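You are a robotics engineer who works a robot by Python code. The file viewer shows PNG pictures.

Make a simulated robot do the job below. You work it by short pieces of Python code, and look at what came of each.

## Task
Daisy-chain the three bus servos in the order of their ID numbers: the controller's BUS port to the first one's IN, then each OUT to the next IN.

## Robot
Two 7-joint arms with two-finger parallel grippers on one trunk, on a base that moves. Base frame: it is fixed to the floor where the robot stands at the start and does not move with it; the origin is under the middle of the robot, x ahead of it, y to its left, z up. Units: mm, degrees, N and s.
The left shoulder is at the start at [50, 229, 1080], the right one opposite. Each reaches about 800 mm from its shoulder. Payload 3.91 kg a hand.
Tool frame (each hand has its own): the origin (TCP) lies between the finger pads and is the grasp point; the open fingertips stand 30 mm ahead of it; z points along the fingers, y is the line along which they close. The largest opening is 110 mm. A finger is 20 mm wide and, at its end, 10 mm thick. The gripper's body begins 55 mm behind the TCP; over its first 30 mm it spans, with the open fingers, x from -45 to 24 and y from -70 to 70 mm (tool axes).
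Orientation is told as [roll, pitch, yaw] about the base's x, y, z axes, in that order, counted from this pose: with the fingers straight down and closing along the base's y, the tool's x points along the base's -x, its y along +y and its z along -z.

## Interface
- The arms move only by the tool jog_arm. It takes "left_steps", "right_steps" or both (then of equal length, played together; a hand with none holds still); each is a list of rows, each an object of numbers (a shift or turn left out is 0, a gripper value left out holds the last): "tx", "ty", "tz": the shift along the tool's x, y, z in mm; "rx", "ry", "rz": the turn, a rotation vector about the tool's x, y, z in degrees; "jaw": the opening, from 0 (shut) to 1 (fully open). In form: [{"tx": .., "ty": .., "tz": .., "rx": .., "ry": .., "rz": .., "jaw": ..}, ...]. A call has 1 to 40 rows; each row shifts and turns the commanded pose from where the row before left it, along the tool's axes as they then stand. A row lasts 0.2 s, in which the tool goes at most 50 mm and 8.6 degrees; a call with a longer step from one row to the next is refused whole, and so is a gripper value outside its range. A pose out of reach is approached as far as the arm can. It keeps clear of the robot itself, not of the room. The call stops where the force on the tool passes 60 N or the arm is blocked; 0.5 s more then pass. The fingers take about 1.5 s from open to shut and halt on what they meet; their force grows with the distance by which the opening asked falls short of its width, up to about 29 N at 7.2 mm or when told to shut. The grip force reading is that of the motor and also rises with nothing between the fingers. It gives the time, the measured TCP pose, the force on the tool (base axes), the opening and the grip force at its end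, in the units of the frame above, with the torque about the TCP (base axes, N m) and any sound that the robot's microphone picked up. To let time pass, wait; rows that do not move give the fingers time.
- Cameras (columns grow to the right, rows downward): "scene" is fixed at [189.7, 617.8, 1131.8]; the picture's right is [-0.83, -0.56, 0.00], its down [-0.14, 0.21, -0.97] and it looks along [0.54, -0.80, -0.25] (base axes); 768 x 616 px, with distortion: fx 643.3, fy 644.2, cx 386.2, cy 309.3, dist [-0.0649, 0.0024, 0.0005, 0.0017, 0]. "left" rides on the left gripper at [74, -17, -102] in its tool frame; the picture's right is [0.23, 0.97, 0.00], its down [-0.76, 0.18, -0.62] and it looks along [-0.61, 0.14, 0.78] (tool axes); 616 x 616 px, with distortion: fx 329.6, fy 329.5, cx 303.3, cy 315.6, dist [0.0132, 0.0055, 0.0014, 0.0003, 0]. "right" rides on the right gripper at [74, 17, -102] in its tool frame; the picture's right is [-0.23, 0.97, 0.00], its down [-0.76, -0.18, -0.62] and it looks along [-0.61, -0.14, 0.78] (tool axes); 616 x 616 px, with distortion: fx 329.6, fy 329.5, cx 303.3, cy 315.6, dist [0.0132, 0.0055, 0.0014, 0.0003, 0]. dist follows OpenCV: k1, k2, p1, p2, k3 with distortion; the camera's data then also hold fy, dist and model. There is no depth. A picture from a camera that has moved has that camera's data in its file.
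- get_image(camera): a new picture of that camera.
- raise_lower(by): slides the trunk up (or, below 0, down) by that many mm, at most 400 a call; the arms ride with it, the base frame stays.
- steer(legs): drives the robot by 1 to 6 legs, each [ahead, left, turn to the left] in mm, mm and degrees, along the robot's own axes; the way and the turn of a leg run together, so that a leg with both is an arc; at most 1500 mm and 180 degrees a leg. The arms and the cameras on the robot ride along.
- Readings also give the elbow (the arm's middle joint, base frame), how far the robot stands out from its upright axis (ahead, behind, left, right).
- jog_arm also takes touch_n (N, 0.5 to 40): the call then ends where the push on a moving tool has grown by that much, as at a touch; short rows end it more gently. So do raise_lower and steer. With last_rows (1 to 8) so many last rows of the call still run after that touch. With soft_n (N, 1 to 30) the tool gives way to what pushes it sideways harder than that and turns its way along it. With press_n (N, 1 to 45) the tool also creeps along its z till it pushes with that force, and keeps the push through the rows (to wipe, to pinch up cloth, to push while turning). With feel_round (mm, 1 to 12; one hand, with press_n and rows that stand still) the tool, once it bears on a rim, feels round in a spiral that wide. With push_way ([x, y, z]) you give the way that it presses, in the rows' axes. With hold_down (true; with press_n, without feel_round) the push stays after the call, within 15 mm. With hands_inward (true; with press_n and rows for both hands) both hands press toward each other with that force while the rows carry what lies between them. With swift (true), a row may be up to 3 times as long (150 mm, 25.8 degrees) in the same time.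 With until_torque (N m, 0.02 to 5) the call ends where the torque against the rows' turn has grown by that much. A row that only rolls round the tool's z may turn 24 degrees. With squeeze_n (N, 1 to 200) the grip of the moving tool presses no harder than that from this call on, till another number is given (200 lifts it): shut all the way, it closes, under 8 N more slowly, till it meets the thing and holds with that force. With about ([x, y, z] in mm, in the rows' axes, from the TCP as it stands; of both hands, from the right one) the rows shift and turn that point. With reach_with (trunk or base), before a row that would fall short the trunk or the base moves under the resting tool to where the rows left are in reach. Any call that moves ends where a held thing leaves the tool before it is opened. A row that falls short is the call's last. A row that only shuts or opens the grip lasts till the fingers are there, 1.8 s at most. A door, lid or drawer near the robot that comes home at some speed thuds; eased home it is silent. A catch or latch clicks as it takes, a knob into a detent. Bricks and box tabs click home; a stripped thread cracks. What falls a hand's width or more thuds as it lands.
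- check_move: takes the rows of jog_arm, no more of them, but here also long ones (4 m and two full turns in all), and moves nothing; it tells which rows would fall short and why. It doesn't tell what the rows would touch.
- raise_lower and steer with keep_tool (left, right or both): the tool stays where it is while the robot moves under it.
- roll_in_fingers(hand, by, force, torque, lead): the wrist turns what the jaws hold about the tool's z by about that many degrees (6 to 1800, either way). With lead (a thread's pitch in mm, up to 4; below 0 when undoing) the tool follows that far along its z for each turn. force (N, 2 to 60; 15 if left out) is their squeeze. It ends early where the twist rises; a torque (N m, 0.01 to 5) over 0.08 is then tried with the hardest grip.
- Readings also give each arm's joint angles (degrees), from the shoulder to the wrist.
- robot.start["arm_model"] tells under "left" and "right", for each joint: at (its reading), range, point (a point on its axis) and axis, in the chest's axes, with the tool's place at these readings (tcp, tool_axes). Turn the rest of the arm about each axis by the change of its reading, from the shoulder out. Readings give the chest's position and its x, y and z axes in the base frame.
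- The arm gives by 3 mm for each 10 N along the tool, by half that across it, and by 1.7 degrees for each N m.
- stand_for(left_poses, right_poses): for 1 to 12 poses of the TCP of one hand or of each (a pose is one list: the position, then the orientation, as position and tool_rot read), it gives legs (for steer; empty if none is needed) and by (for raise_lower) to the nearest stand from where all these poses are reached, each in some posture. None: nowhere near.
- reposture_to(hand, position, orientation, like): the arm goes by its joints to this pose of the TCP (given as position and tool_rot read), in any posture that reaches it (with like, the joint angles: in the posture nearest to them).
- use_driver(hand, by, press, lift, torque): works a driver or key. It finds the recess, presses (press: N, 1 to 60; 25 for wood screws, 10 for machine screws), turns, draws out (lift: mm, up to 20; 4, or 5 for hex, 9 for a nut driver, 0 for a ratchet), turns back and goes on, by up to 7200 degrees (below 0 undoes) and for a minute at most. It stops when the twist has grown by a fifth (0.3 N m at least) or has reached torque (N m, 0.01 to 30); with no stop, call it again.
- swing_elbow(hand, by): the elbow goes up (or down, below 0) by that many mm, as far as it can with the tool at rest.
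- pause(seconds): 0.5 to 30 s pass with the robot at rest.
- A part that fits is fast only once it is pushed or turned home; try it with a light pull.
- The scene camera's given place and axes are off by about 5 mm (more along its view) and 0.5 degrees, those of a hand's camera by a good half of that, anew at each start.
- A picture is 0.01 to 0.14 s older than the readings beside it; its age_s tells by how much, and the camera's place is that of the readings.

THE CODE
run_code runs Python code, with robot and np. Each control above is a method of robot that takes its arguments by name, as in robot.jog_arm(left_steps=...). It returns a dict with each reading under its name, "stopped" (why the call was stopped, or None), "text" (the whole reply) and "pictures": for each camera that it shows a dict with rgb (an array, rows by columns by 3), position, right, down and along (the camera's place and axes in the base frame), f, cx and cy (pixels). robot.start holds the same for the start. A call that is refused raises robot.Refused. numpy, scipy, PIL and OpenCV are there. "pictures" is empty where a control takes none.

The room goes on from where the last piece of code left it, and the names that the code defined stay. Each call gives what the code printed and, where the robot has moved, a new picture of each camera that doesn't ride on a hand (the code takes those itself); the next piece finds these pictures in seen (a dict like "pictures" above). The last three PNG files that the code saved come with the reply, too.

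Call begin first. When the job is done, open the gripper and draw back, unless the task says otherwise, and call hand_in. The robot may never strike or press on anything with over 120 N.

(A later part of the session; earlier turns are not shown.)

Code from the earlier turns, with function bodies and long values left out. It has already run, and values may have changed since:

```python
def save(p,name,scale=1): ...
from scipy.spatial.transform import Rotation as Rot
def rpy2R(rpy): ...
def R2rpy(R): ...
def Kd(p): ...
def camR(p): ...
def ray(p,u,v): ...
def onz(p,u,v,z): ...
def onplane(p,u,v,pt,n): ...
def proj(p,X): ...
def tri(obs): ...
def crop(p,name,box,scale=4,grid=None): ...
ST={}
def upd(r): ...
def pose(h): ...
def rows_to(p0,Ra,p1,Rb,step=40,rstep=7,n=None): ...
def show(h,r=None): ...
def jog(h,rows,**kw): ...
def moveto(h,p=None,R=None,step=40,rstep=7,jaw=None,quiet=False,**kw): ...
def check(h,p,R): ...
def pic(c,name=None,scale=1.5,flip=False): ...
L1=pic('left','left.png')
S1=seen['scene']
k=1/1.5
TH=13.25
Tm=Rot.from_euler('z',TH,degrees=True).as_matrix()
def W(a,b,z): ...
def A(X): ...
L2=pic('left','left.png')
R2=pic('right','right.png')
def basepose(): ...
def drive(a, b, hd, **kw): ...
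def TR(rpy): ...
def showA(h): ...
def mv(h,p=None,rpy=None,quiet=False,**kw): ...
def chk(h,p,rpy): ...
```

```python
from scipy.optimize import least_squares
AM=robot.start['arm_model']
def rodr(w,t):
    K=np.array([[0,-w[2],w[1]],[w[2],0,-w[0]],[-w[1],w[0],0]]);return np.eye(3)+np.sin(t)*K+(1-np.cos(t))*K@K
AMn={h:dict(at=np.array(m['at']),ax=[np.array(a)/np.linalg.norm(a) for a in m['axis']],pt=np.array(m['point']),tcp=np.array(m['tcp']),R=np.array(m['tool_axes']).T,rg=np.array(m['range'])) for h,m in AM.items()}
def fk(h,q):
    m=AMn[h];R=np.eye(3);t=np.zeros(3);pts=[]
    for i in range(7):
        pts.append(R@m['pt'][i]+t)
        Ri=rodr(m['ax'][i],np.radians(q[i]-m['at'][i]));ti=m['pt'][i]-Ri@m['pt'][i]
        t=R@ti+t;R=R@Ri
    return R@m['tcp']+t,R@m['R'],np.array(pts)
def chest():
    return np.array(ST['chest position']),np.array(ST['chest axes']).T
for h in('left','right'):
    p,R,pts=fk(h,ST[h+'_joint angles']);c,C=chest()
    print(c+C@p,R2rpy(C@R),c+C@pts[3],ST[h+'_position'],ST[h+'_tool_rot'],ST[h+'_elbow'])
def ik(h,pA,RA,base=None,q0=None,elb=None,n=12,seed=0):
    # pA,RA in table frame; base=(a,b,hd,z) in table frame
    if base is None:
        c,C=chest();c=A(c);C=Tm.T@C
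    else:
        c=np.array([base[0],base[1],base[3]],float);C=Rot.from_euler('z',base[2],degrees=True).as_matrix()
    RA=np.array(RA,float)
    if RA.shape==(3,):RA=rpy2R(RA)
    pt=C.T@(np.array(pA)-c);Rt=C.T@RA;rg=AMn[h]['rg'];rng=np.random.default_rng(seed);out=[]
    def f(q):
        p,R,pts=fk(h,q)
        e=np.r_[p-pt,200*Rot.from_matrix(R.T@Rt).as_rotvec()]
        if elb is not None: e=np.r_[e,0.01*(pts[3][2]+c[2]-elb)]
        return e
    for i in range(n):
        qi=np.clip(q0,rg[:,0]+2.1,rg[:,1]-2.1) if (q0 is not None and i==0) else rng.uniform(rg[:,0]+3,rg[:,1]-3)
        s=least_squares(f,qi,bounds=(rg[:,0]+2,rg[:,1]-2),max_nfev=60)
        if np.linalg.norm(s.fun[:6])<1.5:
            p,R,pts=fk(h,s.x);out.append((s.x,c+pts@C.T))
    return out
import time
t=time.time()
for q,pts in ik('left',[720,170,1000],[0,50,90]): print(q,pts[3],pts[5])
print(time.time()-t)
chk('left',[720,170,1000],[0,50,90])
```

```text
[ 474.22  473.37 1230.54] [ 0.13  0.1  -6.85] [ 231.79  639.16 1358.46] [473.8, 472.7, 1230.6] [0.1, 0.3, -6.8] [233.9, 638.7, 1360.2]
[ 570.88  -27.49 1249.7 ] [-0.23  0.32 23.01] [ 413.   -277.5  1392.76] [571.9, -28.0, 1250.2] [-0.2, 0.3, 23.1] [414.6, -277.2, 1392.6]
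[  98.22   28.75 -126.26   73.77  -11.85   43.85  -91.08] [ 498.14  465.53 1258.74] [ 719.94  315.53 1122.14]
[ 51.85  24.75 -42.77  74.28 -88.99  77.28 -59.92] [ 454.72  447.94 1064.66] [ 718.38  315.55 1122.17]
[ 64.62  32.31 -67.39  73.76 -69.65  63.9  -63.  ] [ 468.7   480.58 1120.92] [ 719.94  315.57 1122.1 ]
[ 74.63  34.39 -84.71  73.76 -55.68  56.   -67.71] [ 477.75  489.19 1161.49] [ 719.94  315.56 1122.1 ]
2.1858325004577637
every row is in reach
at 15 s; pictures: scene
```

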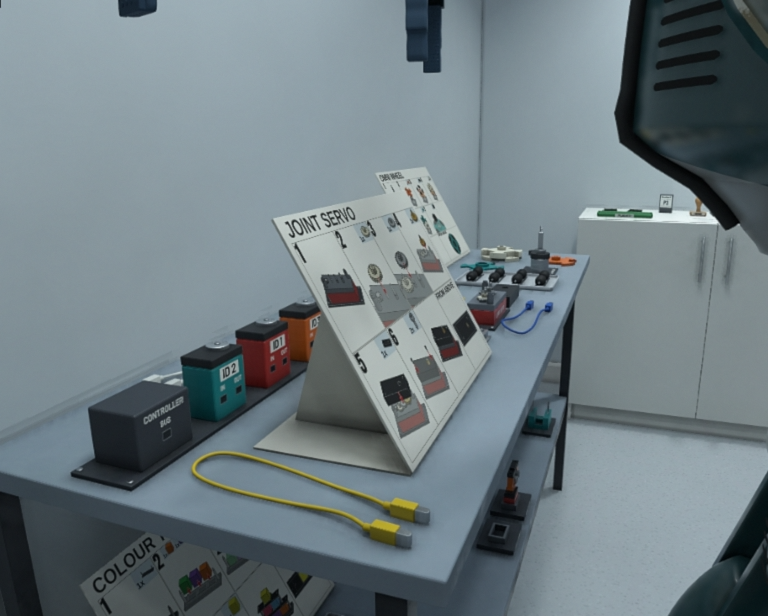

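```python
mv('left',[720,200,1030],[0,70,90])
L3=pic('left','left.png')
```

```text
left A [ 722.11  200.22 1029.6 ] rot [ 0.   69.9  89.75] F [ 0.45 -0.72  0.6 ] T [-0.01 -0.02  0.01] w 110.0 g 0.1 elb [ 471.45  506.12 1197.5 ] q [82.8, 38.5, -105.4, 69.3, -8.7, 55.1, -101.8] stop None t 19.5
   > left joints allow a turn about the tool's z of: [90.0, -290.0]
at 20 s; pictures: scene, left.png
```

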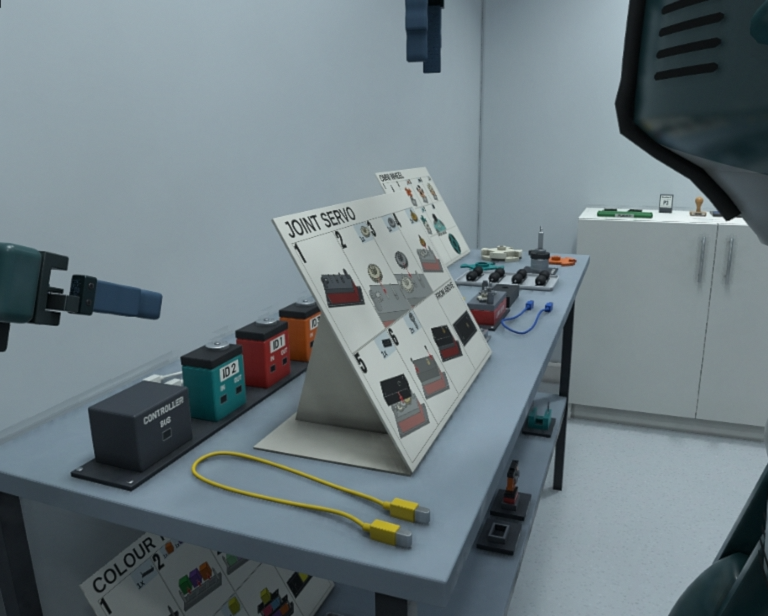

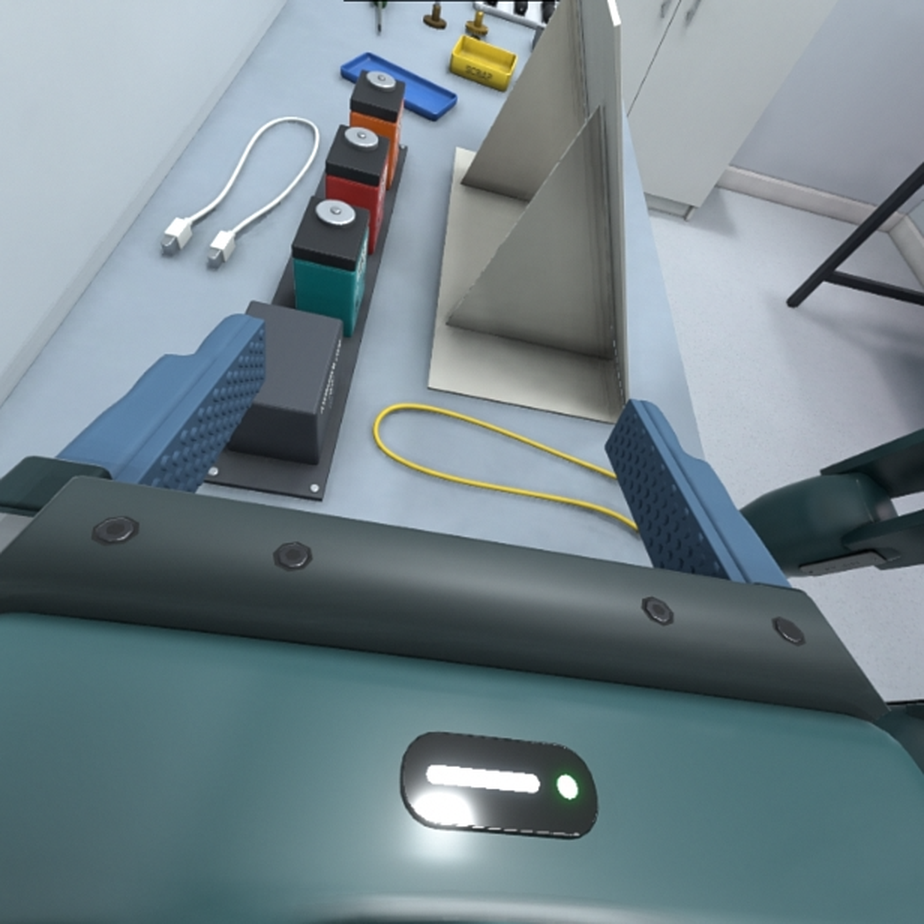

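```python
for n,(u,v,z) in dict(foot_bl=(428,387,791),foot_br=(456,148,791),foot_fl=(627,422,791),g1_back=(446,323,793),g1_front=(612,358,793),g2_back=(461,183,793),plate_fl=(323,500,794),plate_fr=(407,147,794),w1=(177,232,800),w1t=(169,247,798),w2=(222,245,800),w2t=(215,260,798),wl=(295,119,792),wl2=(318,135,792),tray1=(342,72,795),tray2=(440,118,795),tray3=(457,97,800),tray4=(360,54,800),yl=(376,430,792)).items():
    print(n,A(onz(L3,u*k,v*k,z)))
g=onz(L3,446*k,323*k,793)
print('g1 top',A(onplane(L3,600*k,108*k,g,W(0,1,0))))
print('top left',A(tri([(S1,273,219),(L1,422*k,146*k),(L3,619*k,24*k)])[0]))
mv('left',[715,150,930],[0,70,100])
L4=pic('left','left.png')
```

```text
foot_bl [713.33 -30.   791.  ]
foot_br [ 718.81 -458.7   791.  ]
foot_fl [517.03 -36.64 791.  ]
g1_back [ 704.19 -115.48  793.  ]
g1_front [ 525.46 -118.32  793.  ]
g2_back [ 706.43 -373.31  793.  ]
plate_fl [779.7  101.57 794.  ]
plate_fr [ 781.83 -421.02  794.  ]
w1 [ 966.78 -147.82  800.  ]
w1t [ 967.16 -127.39  798.  ]
w2 [ 925.67 -144.59  800.  ]
w2t [ 926.07 -124.29  798.  ]
wl [ 922.56 -417.34  792.  ]
wl2 [ 889.76 -395.64  792.  ]
tray1 [ 892.7  -567.08  795.  ]
tray2 [ 747.17 -518.18  795.  ]
tray3 [ 728.42 -582.19  800.  ]
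tray4 [ 877.56 -625.04  800.  ]
yl [751.58  28.51 792.  ]
g1 top [ 641.47 -115.48  998.67]
top left [ 671.62  -23.46 1058.5 ]
left A [715.03 150.52 930.9 ] rot [-0.1  70.2  99.95] F [ 0.12  0.07 -0.3 ] T [-0.02 -0.01 -0.01] w 110.0 g 0.1 elb [ 468.64  485.   1132.4 ] q [69.4, 33.8, -101.0, 70.9, -7.7, 36.4, -108.2] stop None t 20.5
   > left joints allow a turn about the tool's z of: [90.0, -310.0]
at 21 s; pictures: scene, left.png
```

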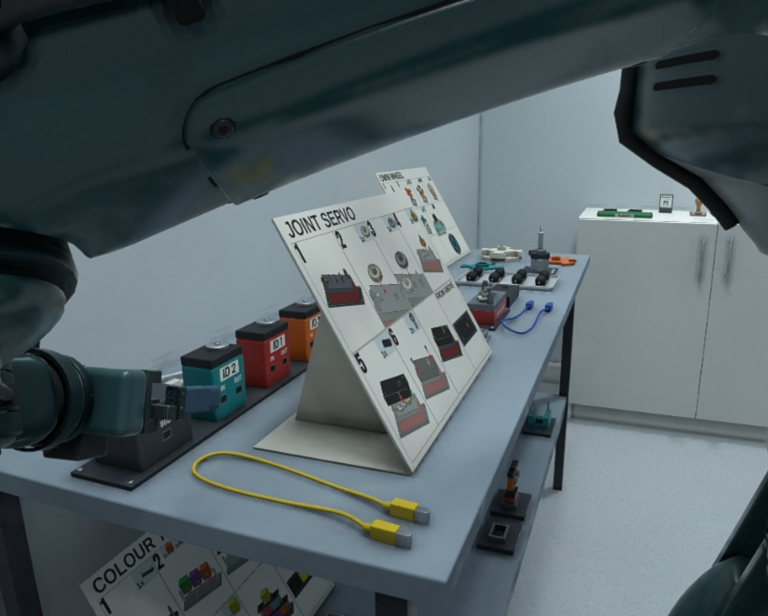

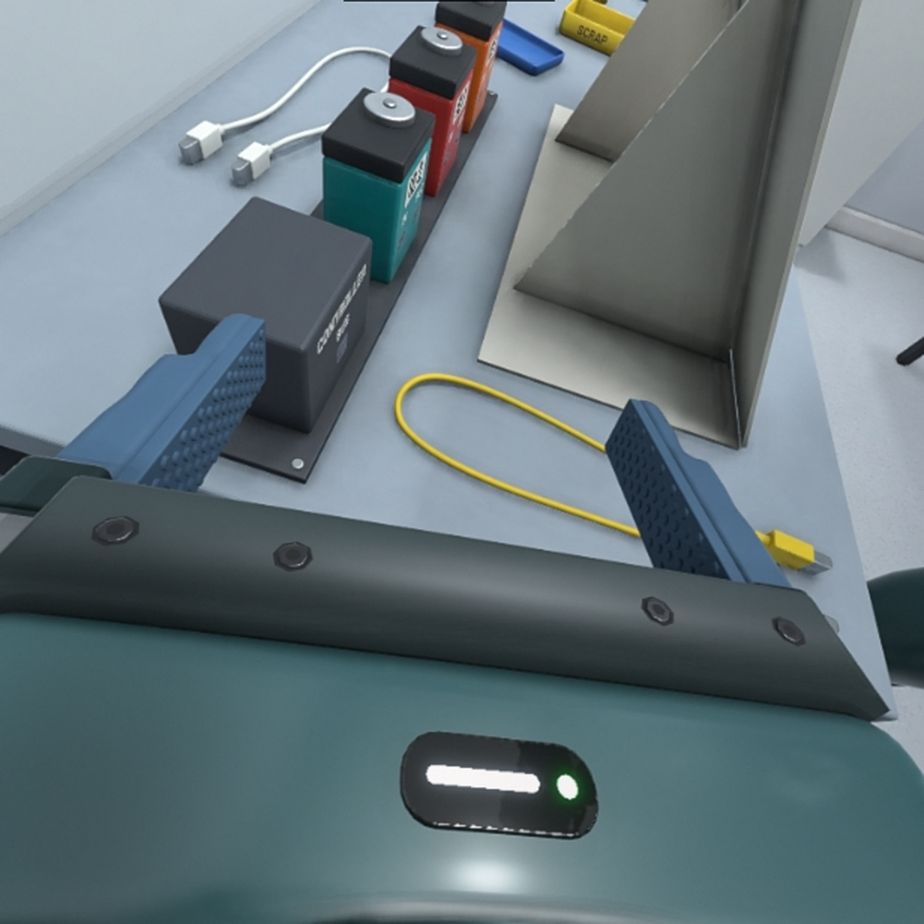

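```python
for n,(u,v) in dict(bus=(166.5,433.5),in2=(223,398),out2=(238,388.5),in1=(272,367.5),out1=(284,360),in3=(311.5,343)).items():
    print(n,A(onplane(S1,u,v,W(788,0,0),W(1,0,0))))
mv('left',[690,110,960],[0,50,130],quiet=True)
mv('left',[690,60,900],[0,55,170])
L5=pic('left','left.png')
```

```text
bus [788.    32.77 818.13]
in2 [788.   -77.18 818.66]
out2 [ 788.   -111.41  818.93]
in1 [ 788.   -199.02  818.87]
out1 [ 788.   -233.89  818.99]
in3 [ 788.   -323.25  818.98]
left A [690.33  57.82 898.5 ] rot [  0.5   54.8  170.15] F [-0.05 -0.19  0.  ] T [ 0.01 -0.    0.01] w 110.0 g 0.1 elb [ 529.48  334.14 1176.4 ] q [82.4, 4.1, -123.8, 91.0, 17.1, -65.2, -64.5] stop None t 23.8
   > left joints allow a turn about the tool's z of: [130.0, -250.0]
at 24 s; pictures: scene, left.png
```

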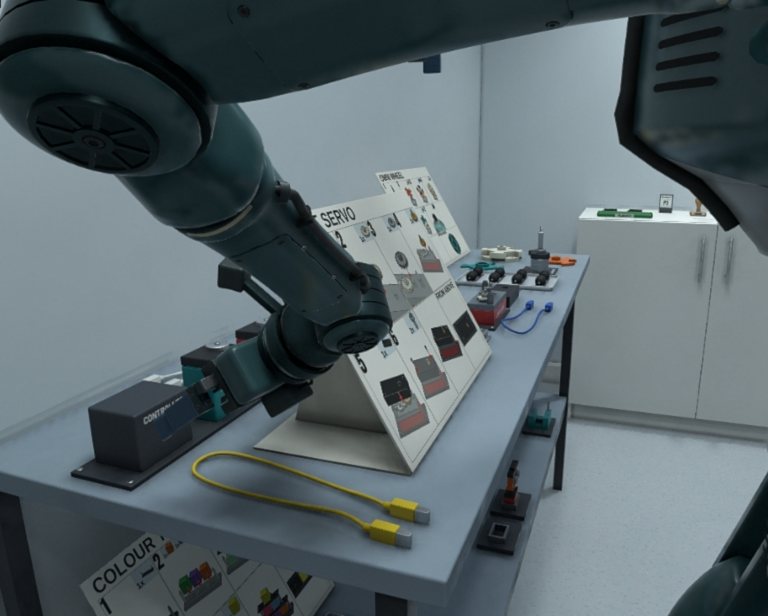

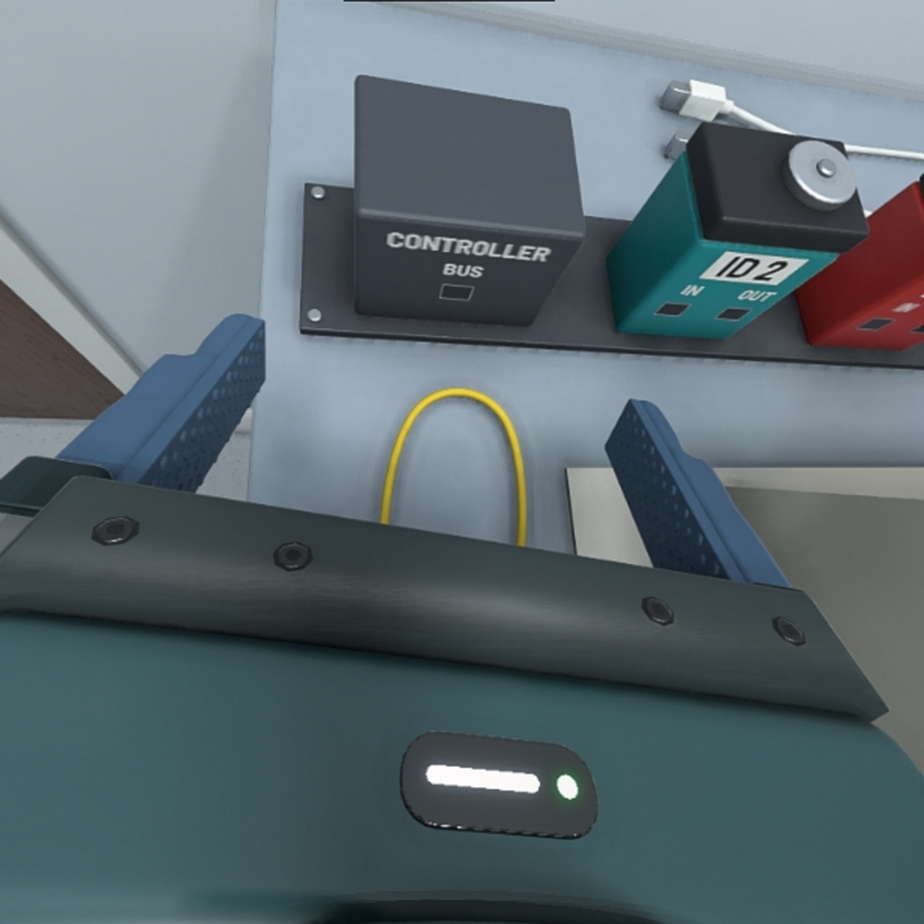

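```python
crop(L5,'a.png',(260,150,616,260),3.5,20)
mv('left',[690,130,930],[0,40,170],quiet=True)
mv('left',[480,130,900],[0,10,180],quiet=True)
mv('left',[470,70,850],[0,10,180])
L6=pic('left','left.png')
```

```text
left A [470.72  68.43 850.3 ] rot [  -0.1     9.9  -179.95] F [ 0.31  0.44 -0.7 ] T [0.   0.   0.01] w 110.0 g 0.1 elb [ 525.87  321.43 1170.  ] q [79.7, 2.3, -119.8, 107.7, 59.6, -69.6, -63.5] stop None t 27.3
   > left joints allow a turn about the tool's z of: [120.0, -290.0]
at 27 s; pictures: scene, a.png, left.png
```

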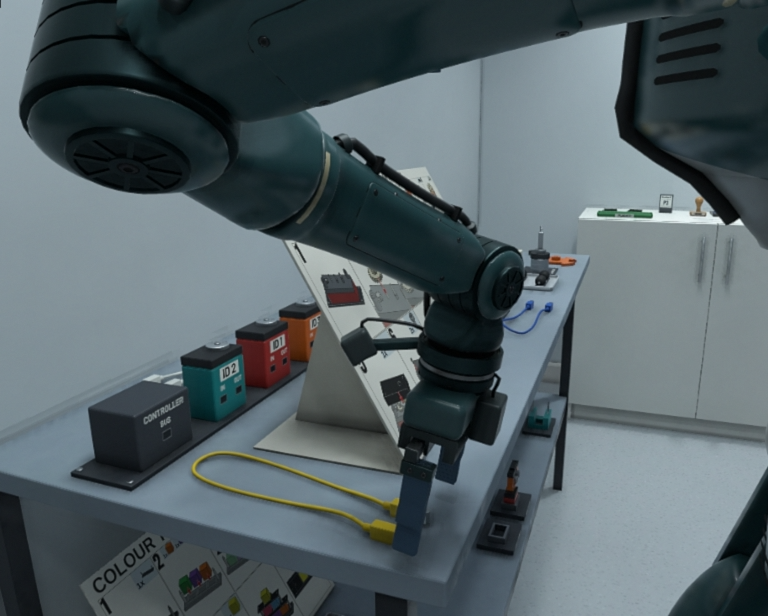

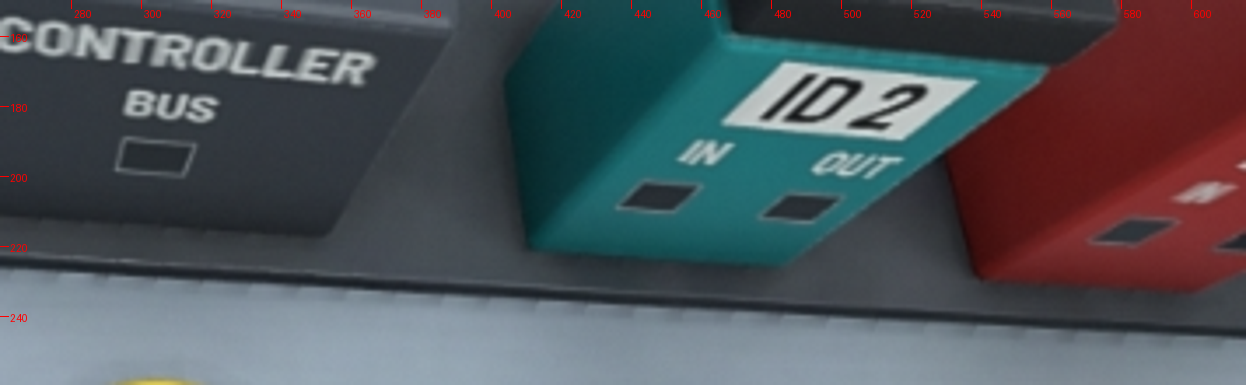

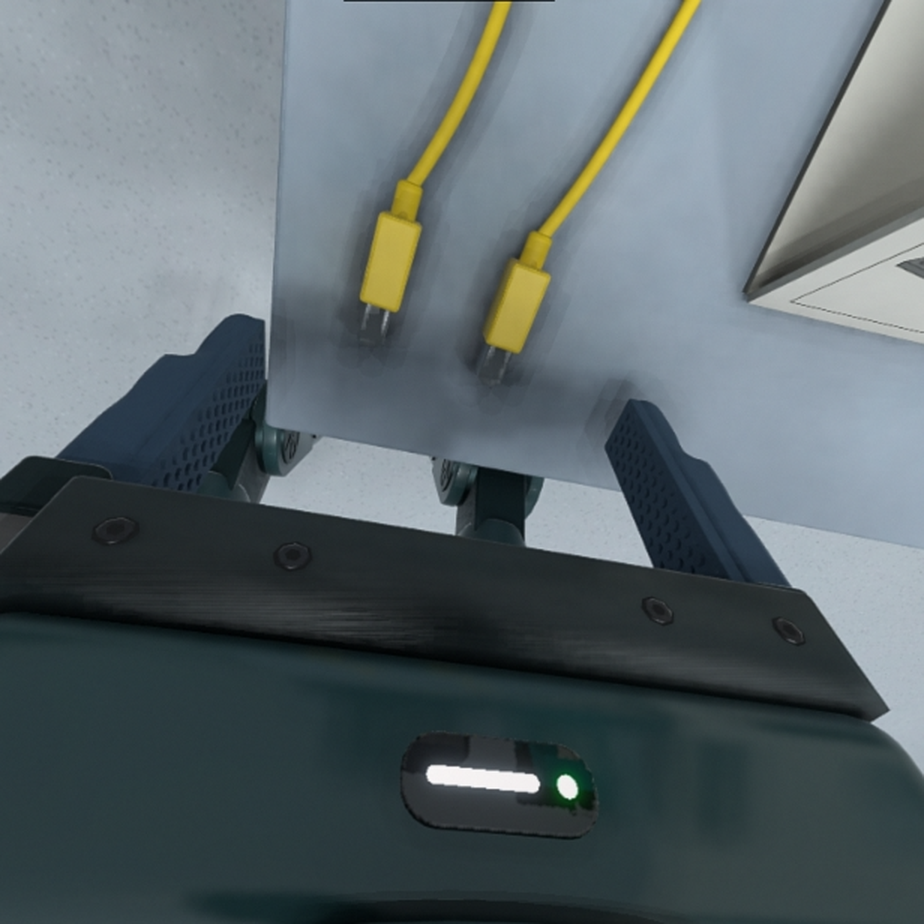

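```python
crop(L6,'a.png',(220,100,400,280),5,10)
mv('left',[420,90,850],[0,25,180],quiet=True)
mv('left',[440,90,830],[0,55,180])
L7=pic('left','left.png')
```

```text
left A [429.26  89.6  842.2 ] rot [ -0.4   38.1  179.95] F [ 0.27 -0.17  0.3 ] T [ 0.03 -0.01 -0.02] w 110.0 g 0.0 elb [ 507.34  266.31 1131.1 ] q [73.7, -9.1, -133.9, 117.3, 31.0, -95.4, -34.3] stop None t 29.4
   > left hand out of reach, approached as far as the arm can: row 3 (row 3: the arm would meet the robot's body; short by 5.0 mm and 5.0 degrees)
   > left joints allow a turn about the tool's z of: [150.0, -210.0]
at 29 s; pictures: scene, a.png, left.png
```

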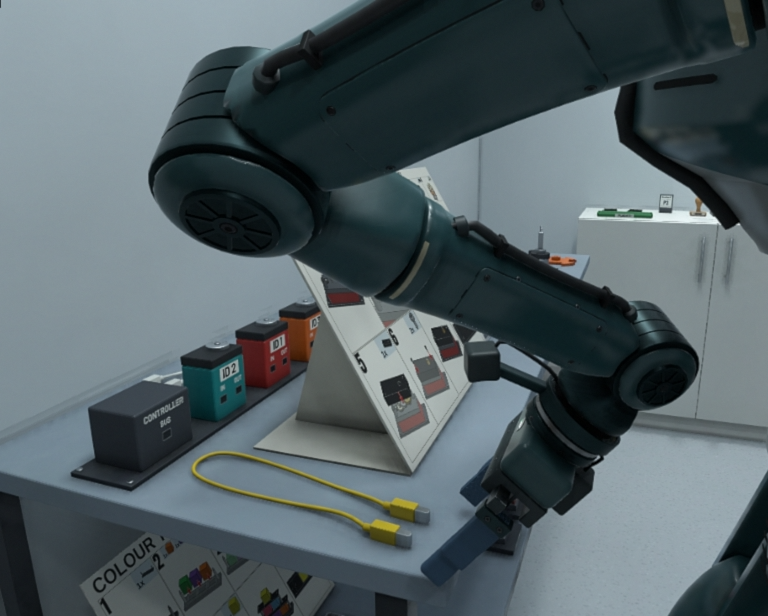

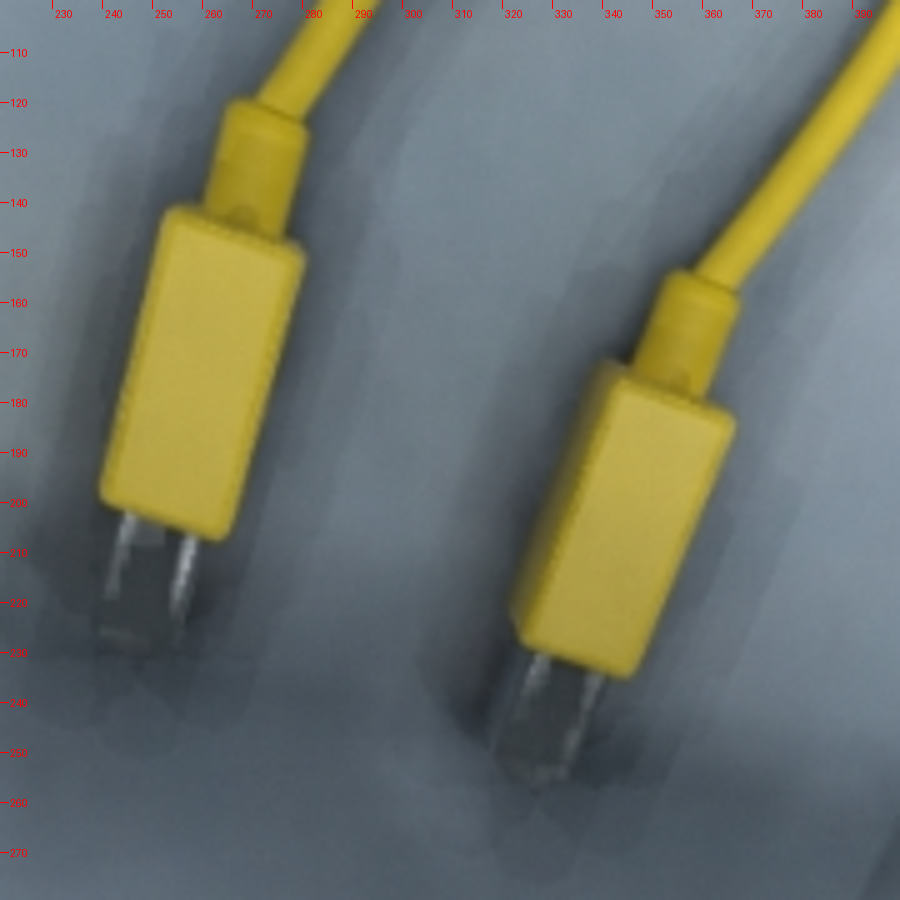

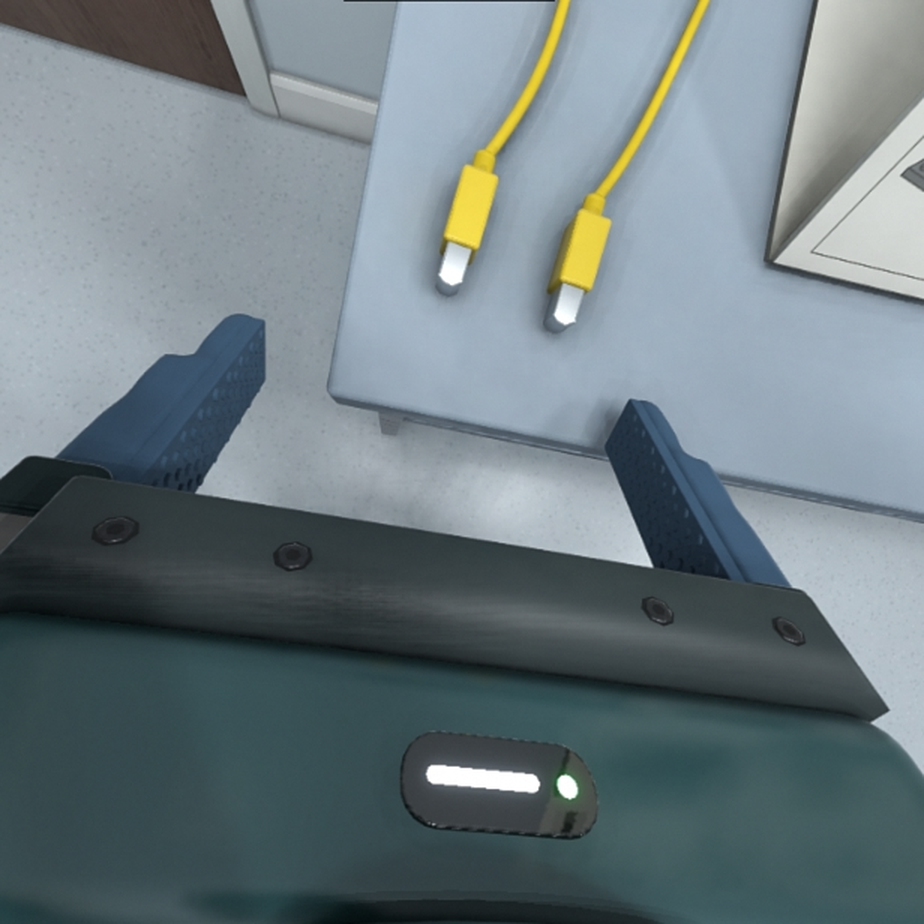

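```python
crop(L7,'a.png',(270,80,420,240),6,10)
crop(seen['scene'],'b.png',(355,485,445,560),10,10)
for n,(u,v) in dict(a=(252.5,141),b=(280,150),c=(264.5,207),d=(239.5,199),e=(344,175),f=(366.5,183),g=(345,235),h=(323,227)).items():
    print(n,A(onz(L6,u,v,804)))
for n,(u,v) in dict(boot=(274,121),tip=(246,229),boot2=(361,155),tip2=(326,256)).items():
    print(n,A(onz(L6,u,v,800)))
print(A(L6['position']),A(L7['position']))
```

```text
a [519.61  99.5  804.  ]
b [518.88  87.62 804.  ]
c [494.31  90.14 804.  ]
d [495.31 101.76 804.  ]
e [515.44  58.08 804.  ]
f [514.46  47.23 804.  ]
g [489.79  50.06 804.  ]
h [491.23  61.45 804.  ]
boot [528.81  92.2  800.  ]
tip [481.38  97.3  800.  ]
boot2 [524.69  52.33 800.  ]
tip2 [476.43  55.65 800.  ]
[525.41  84.73 961.8 ] [423.3  105.28 967.8 ]
at 29 s; pictures: a.png, b.png
```

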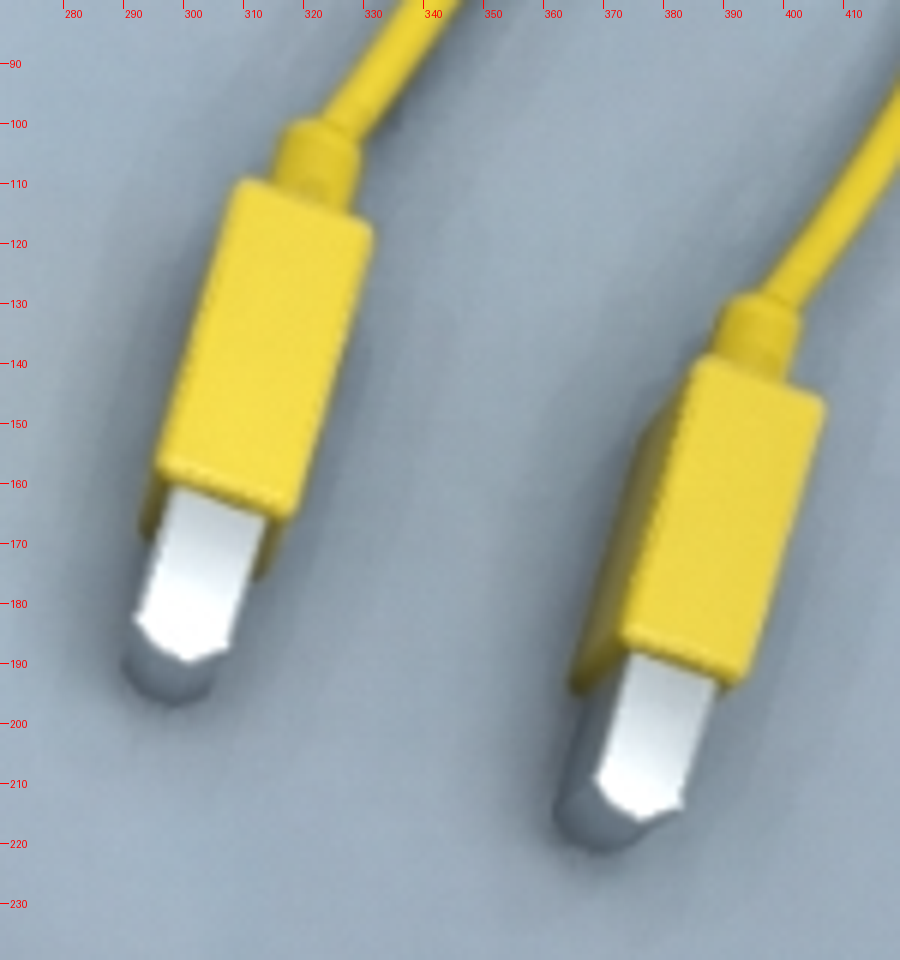

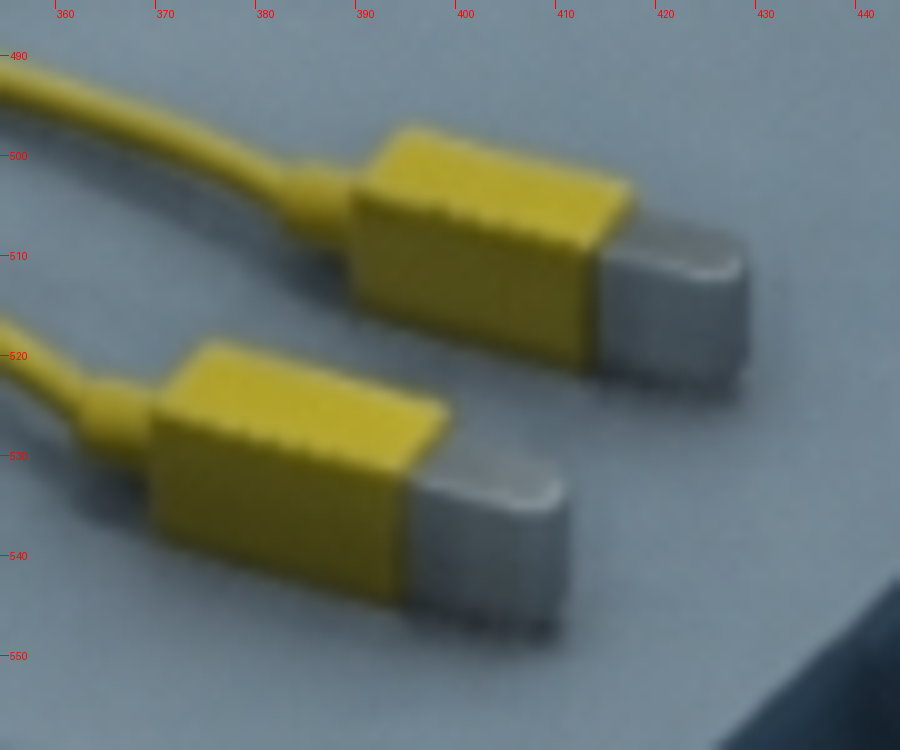

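```python
crop(L5,'a.png',(280,175,330,215),18,5)
crop(S1,'b.png',(150,415,185,450),24,5)
crop(L5,'c.png',(425,190,510,225),12,5)
for n,(u,v) in dict(a=(295,189.3),b=(315.5,190.7),c=(312.7,200),d=(293,198.7)).items():
    print(n,A(onplane(L5,u,v,W(788,0,0),W(1,0,0))))
for n,(u,v) in dict(a=(161.8,431.3),b=(170.7,427.3),c=(171.2,436),d=(162.5,440)).items():
    print(n,A(onplane(S1,u,v,W(788,0,0),W(1,0,0))))
print(A(tri([(L5,304,194.7),(S1,166.5,433.5)])[0]),tri([(L5,304,194.7),(S1,166.5,433.5)])[1])
for nm,o in dict(topfl=[(L6,239.5,199),(L7,295.5,157)],topfr=[(L6,264.5,207),(L7,318.5,165)],topbl=[(L6,252.5,141),(L7,309,109)],topbr=[(L6,280,150),(L7,331.5,117)]).items():
    X,e=tri(o);print(nm,A(X),e)
X=tri([(L6,239.5,199),(L7,295.5,157)])[0]
print(A(onplane(L7,292.5,168,X,W(1,0,0))))
print(A(onplane(S1,395,531.5,X,W(0,1,0))),A(onplane(S1,395.3,545.5,X,W(0,1,0))))
```

```text
a [788.    47.77 834.2 ]
b [788.    34.19 834.47]
c [788.    33.81 824.3 ]
d [788.    47.44 824.09]
a [788.    39.93 823.95]
b [788.    24.89 822.29]
c [788.    25.5  811.84]
d [788.    40.26 813.56]
[788.33  37.95 822.21] [4.29, 4.29]
topfl [496.89 100.92 812.21] [0.05, 0.05]
topfr [495.9   89.74 812.23] [0.12, 0.12]
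topbl [519.95  98.77 812.76] [0.08, 0.08]
topbr [519.26  87.59 812.55] [0.13, 0.13]
[496.89 101.12 800.01]
[491.   100.92 807.42] [490.68 100.92 793.46]
at 29 s; pictures: a.png, b.png, c.png
```

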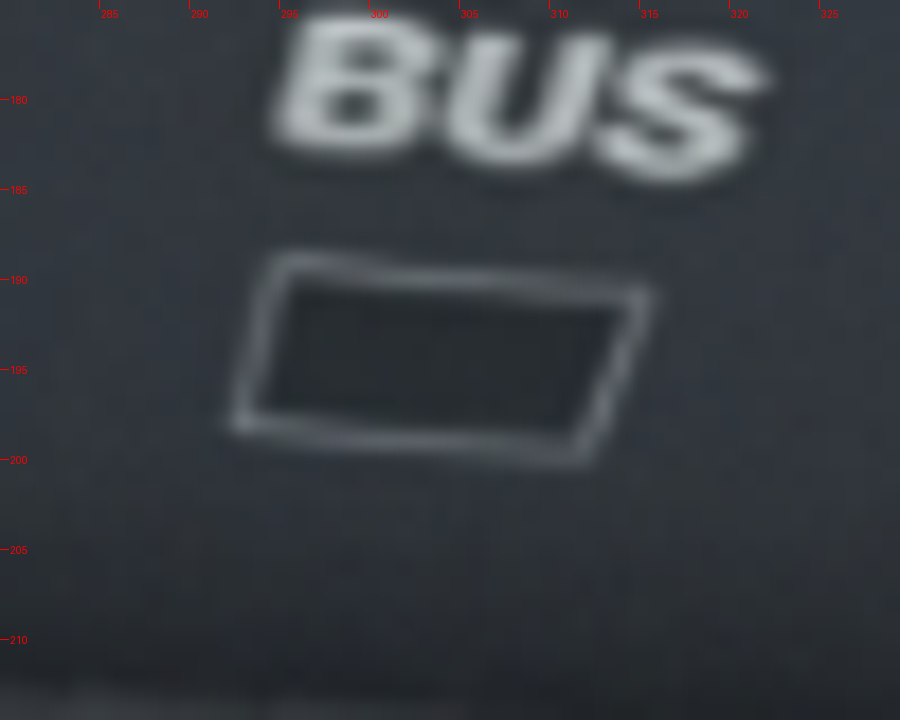

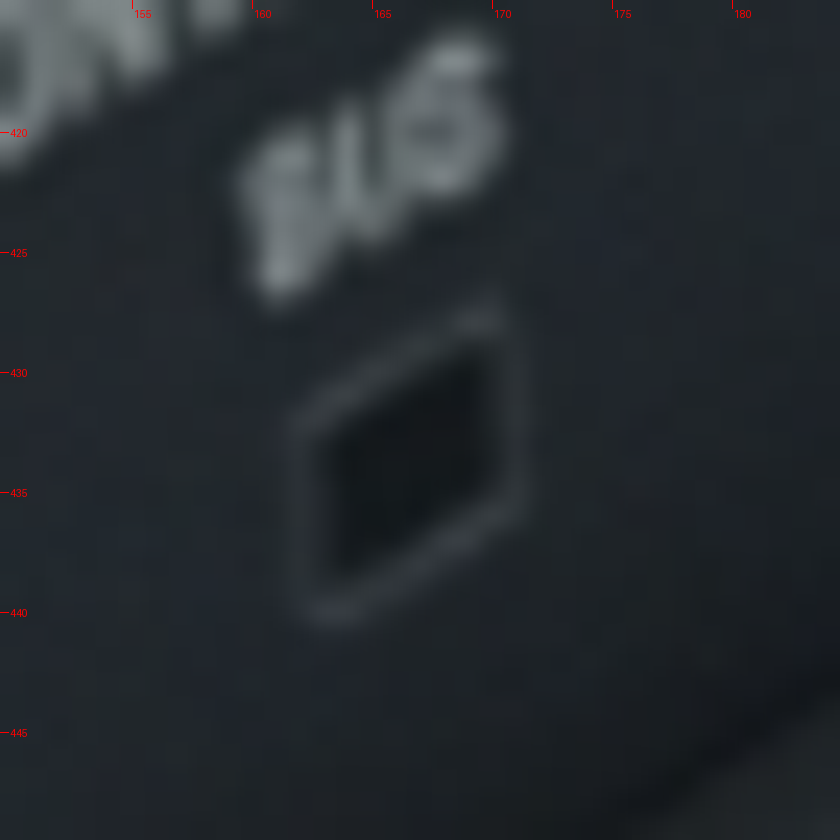

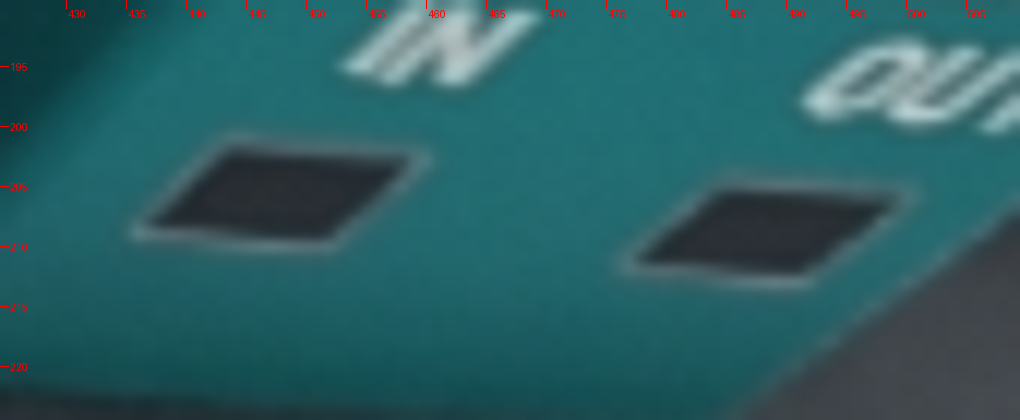

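```python
mv('left',[470,90,880],[0,10,180],jaw=0.0,quiet=True)
mv('left',[590,70,880],[0,0,150],quiet=True)
L8=pic('left','left.png')
showA('left')
```

```text
left A [589.54  70.86 880.4 ] rot [  0.6   -0.3  150.05] F [-0.51  0.02  0.5 ] T [ 0.02 -0.01 -0.01] w 0.4 g 21.3 elb [ 527.48  338.31 1196.  ] q [84.5, 4.9, -113.4, 84.2, 87.2, -65.5, -129.1] stop None t 32.3
   > left joints allow a turn about the tool's z of: [40.0, -300.0]
at 32 s; pictures: scene, left.png
```

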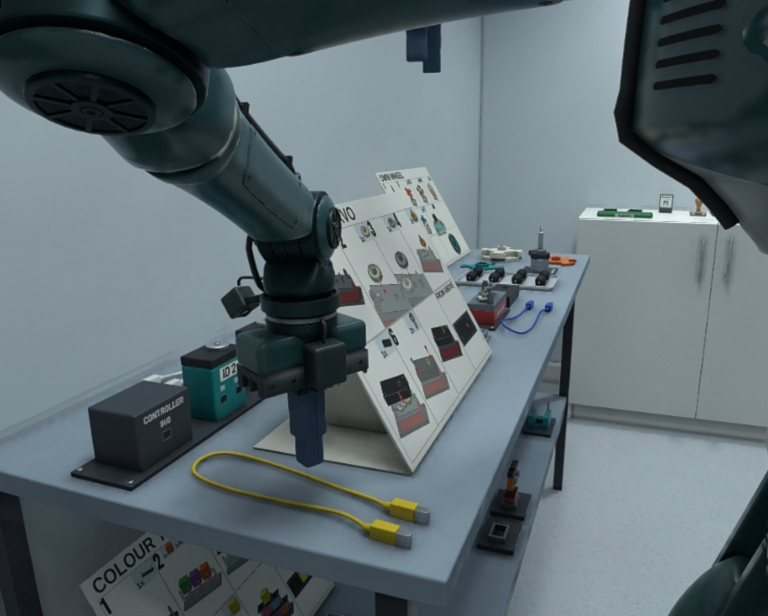

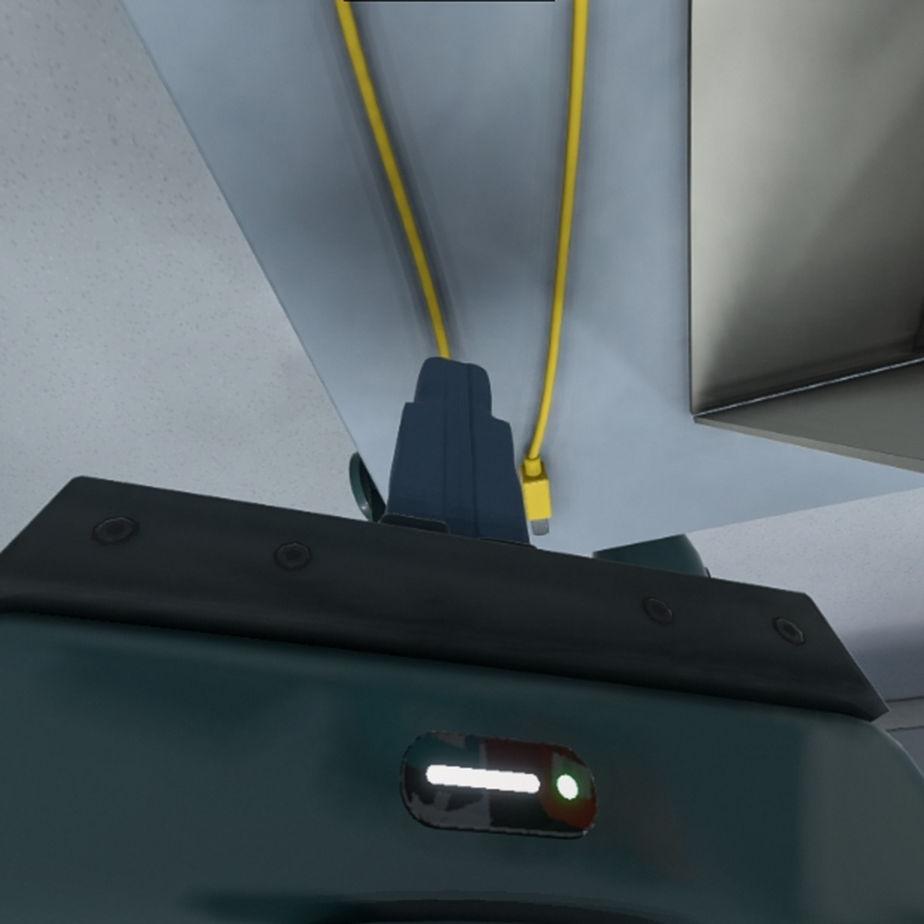

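```python
for u,v in [(345,10),(390,170),(440,340),(581,10),(567,230),(545,420),(690,10),(692,412)]:
    print(A(onz(L8,u*k,v*k,797)))
mv('left',[655,48,845],[0,0,180],quiet=True)
L9=pic('left','left.png')
r=mv('left',[655,48,812],None,step=3,touch_n=3)
```

```text
[683.1   72.15 797.  ]
[645.28  74.1  797.  ]
[585.98  76.35 797.  ]
[664.6   10.74 797.  ]
[611.17  22.35 797.  ]
[536.81  43.33 797.  ]
[655.78 -17.52 797.  ]
[522.03 -18.9  797.  ]
left A [656.13  47.38 829.3 ] rot [ -0.6    0.5  179.85] F [ 0.83 -0.4   1.3 ] T [-0.02 -0.01  0.04] w 0.4 g 20.9 elb [ 513.14  280.45 1145.9 ] q [76.1, -5.6, -112.6, 55.6, 89.5, -65.1, -116.1] stop stopped in row 7 (left hand): the force on the tool changed by as much as was asked; the commanded pose now lies on the row's line, as far along as the tool got t 35.5
   > left joints allow a turn about the tool's z of: [50.0, -280.0]
   > stopped in row 7 (left hand): the force on the tool changed by as much as was asked; the commanded pose now lies on the row's line, as far along as the tool got
at 36 s; pictures: scene, left.png
```

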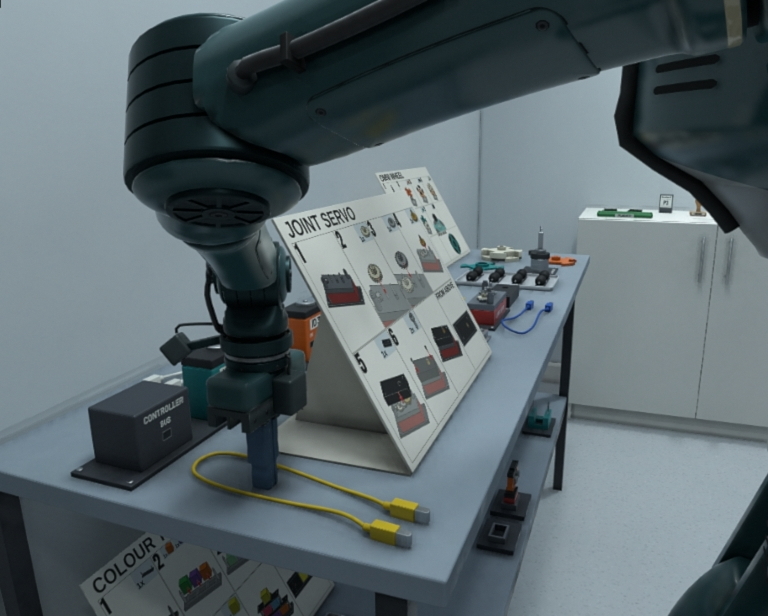

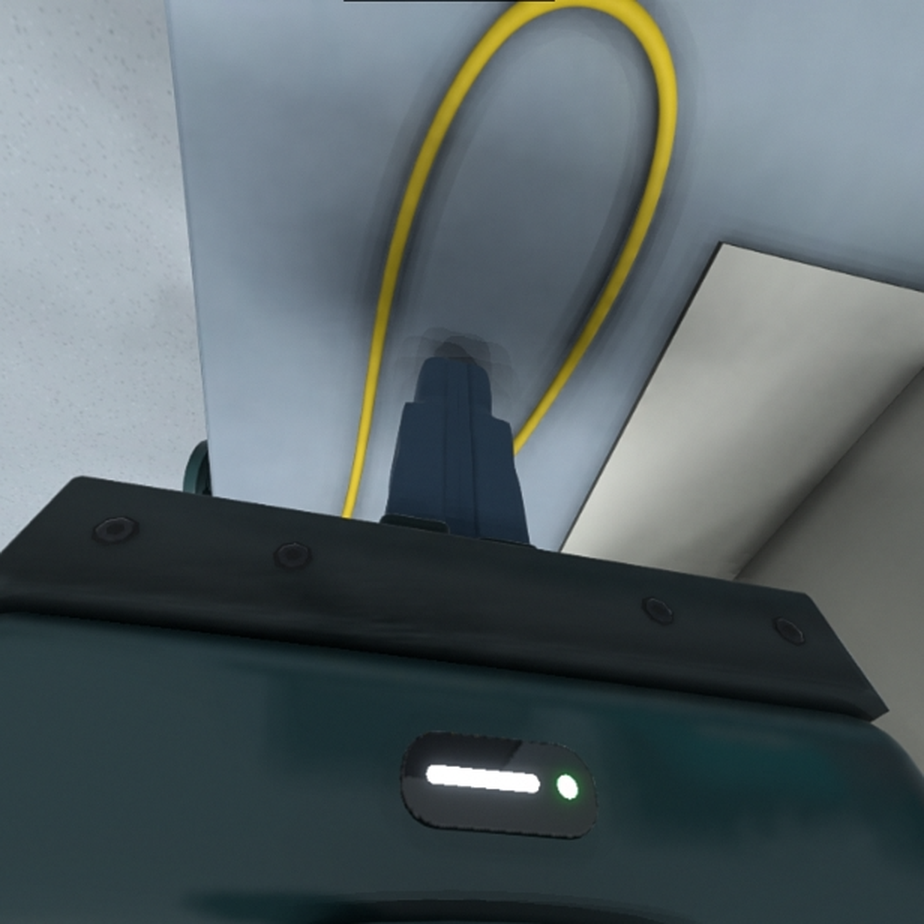

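```python
ZT=799.
mv('left',[640,90,900],[0,10,170],quiet=True)
mv('left',[562,70,900],[0,55,90],quiet=True)
mv('left',[562,25,885],[0,60,90])
La=pic('left','left.png')
Sa=robot.get_image(camera='scene')['pictures']['scene']
```

```text
left A [561.34  23.98 886.9 ] rot [ 0.6  60.   90.45] F [-0.87 -0.21  0.4 ] T [ 0.02 -0.    0.01] w 0.4 g 21.2 elb [ 513.28  415.   1174.8 ] q [81.5, 19.1, -127.2, 94.2, 37.8, 10.7, -145.6] stop None t 40.6
   > left joints allow a turn about the tool's z of: [120.0, -340.0]
at 41 s; pictures: scene, left.png
```

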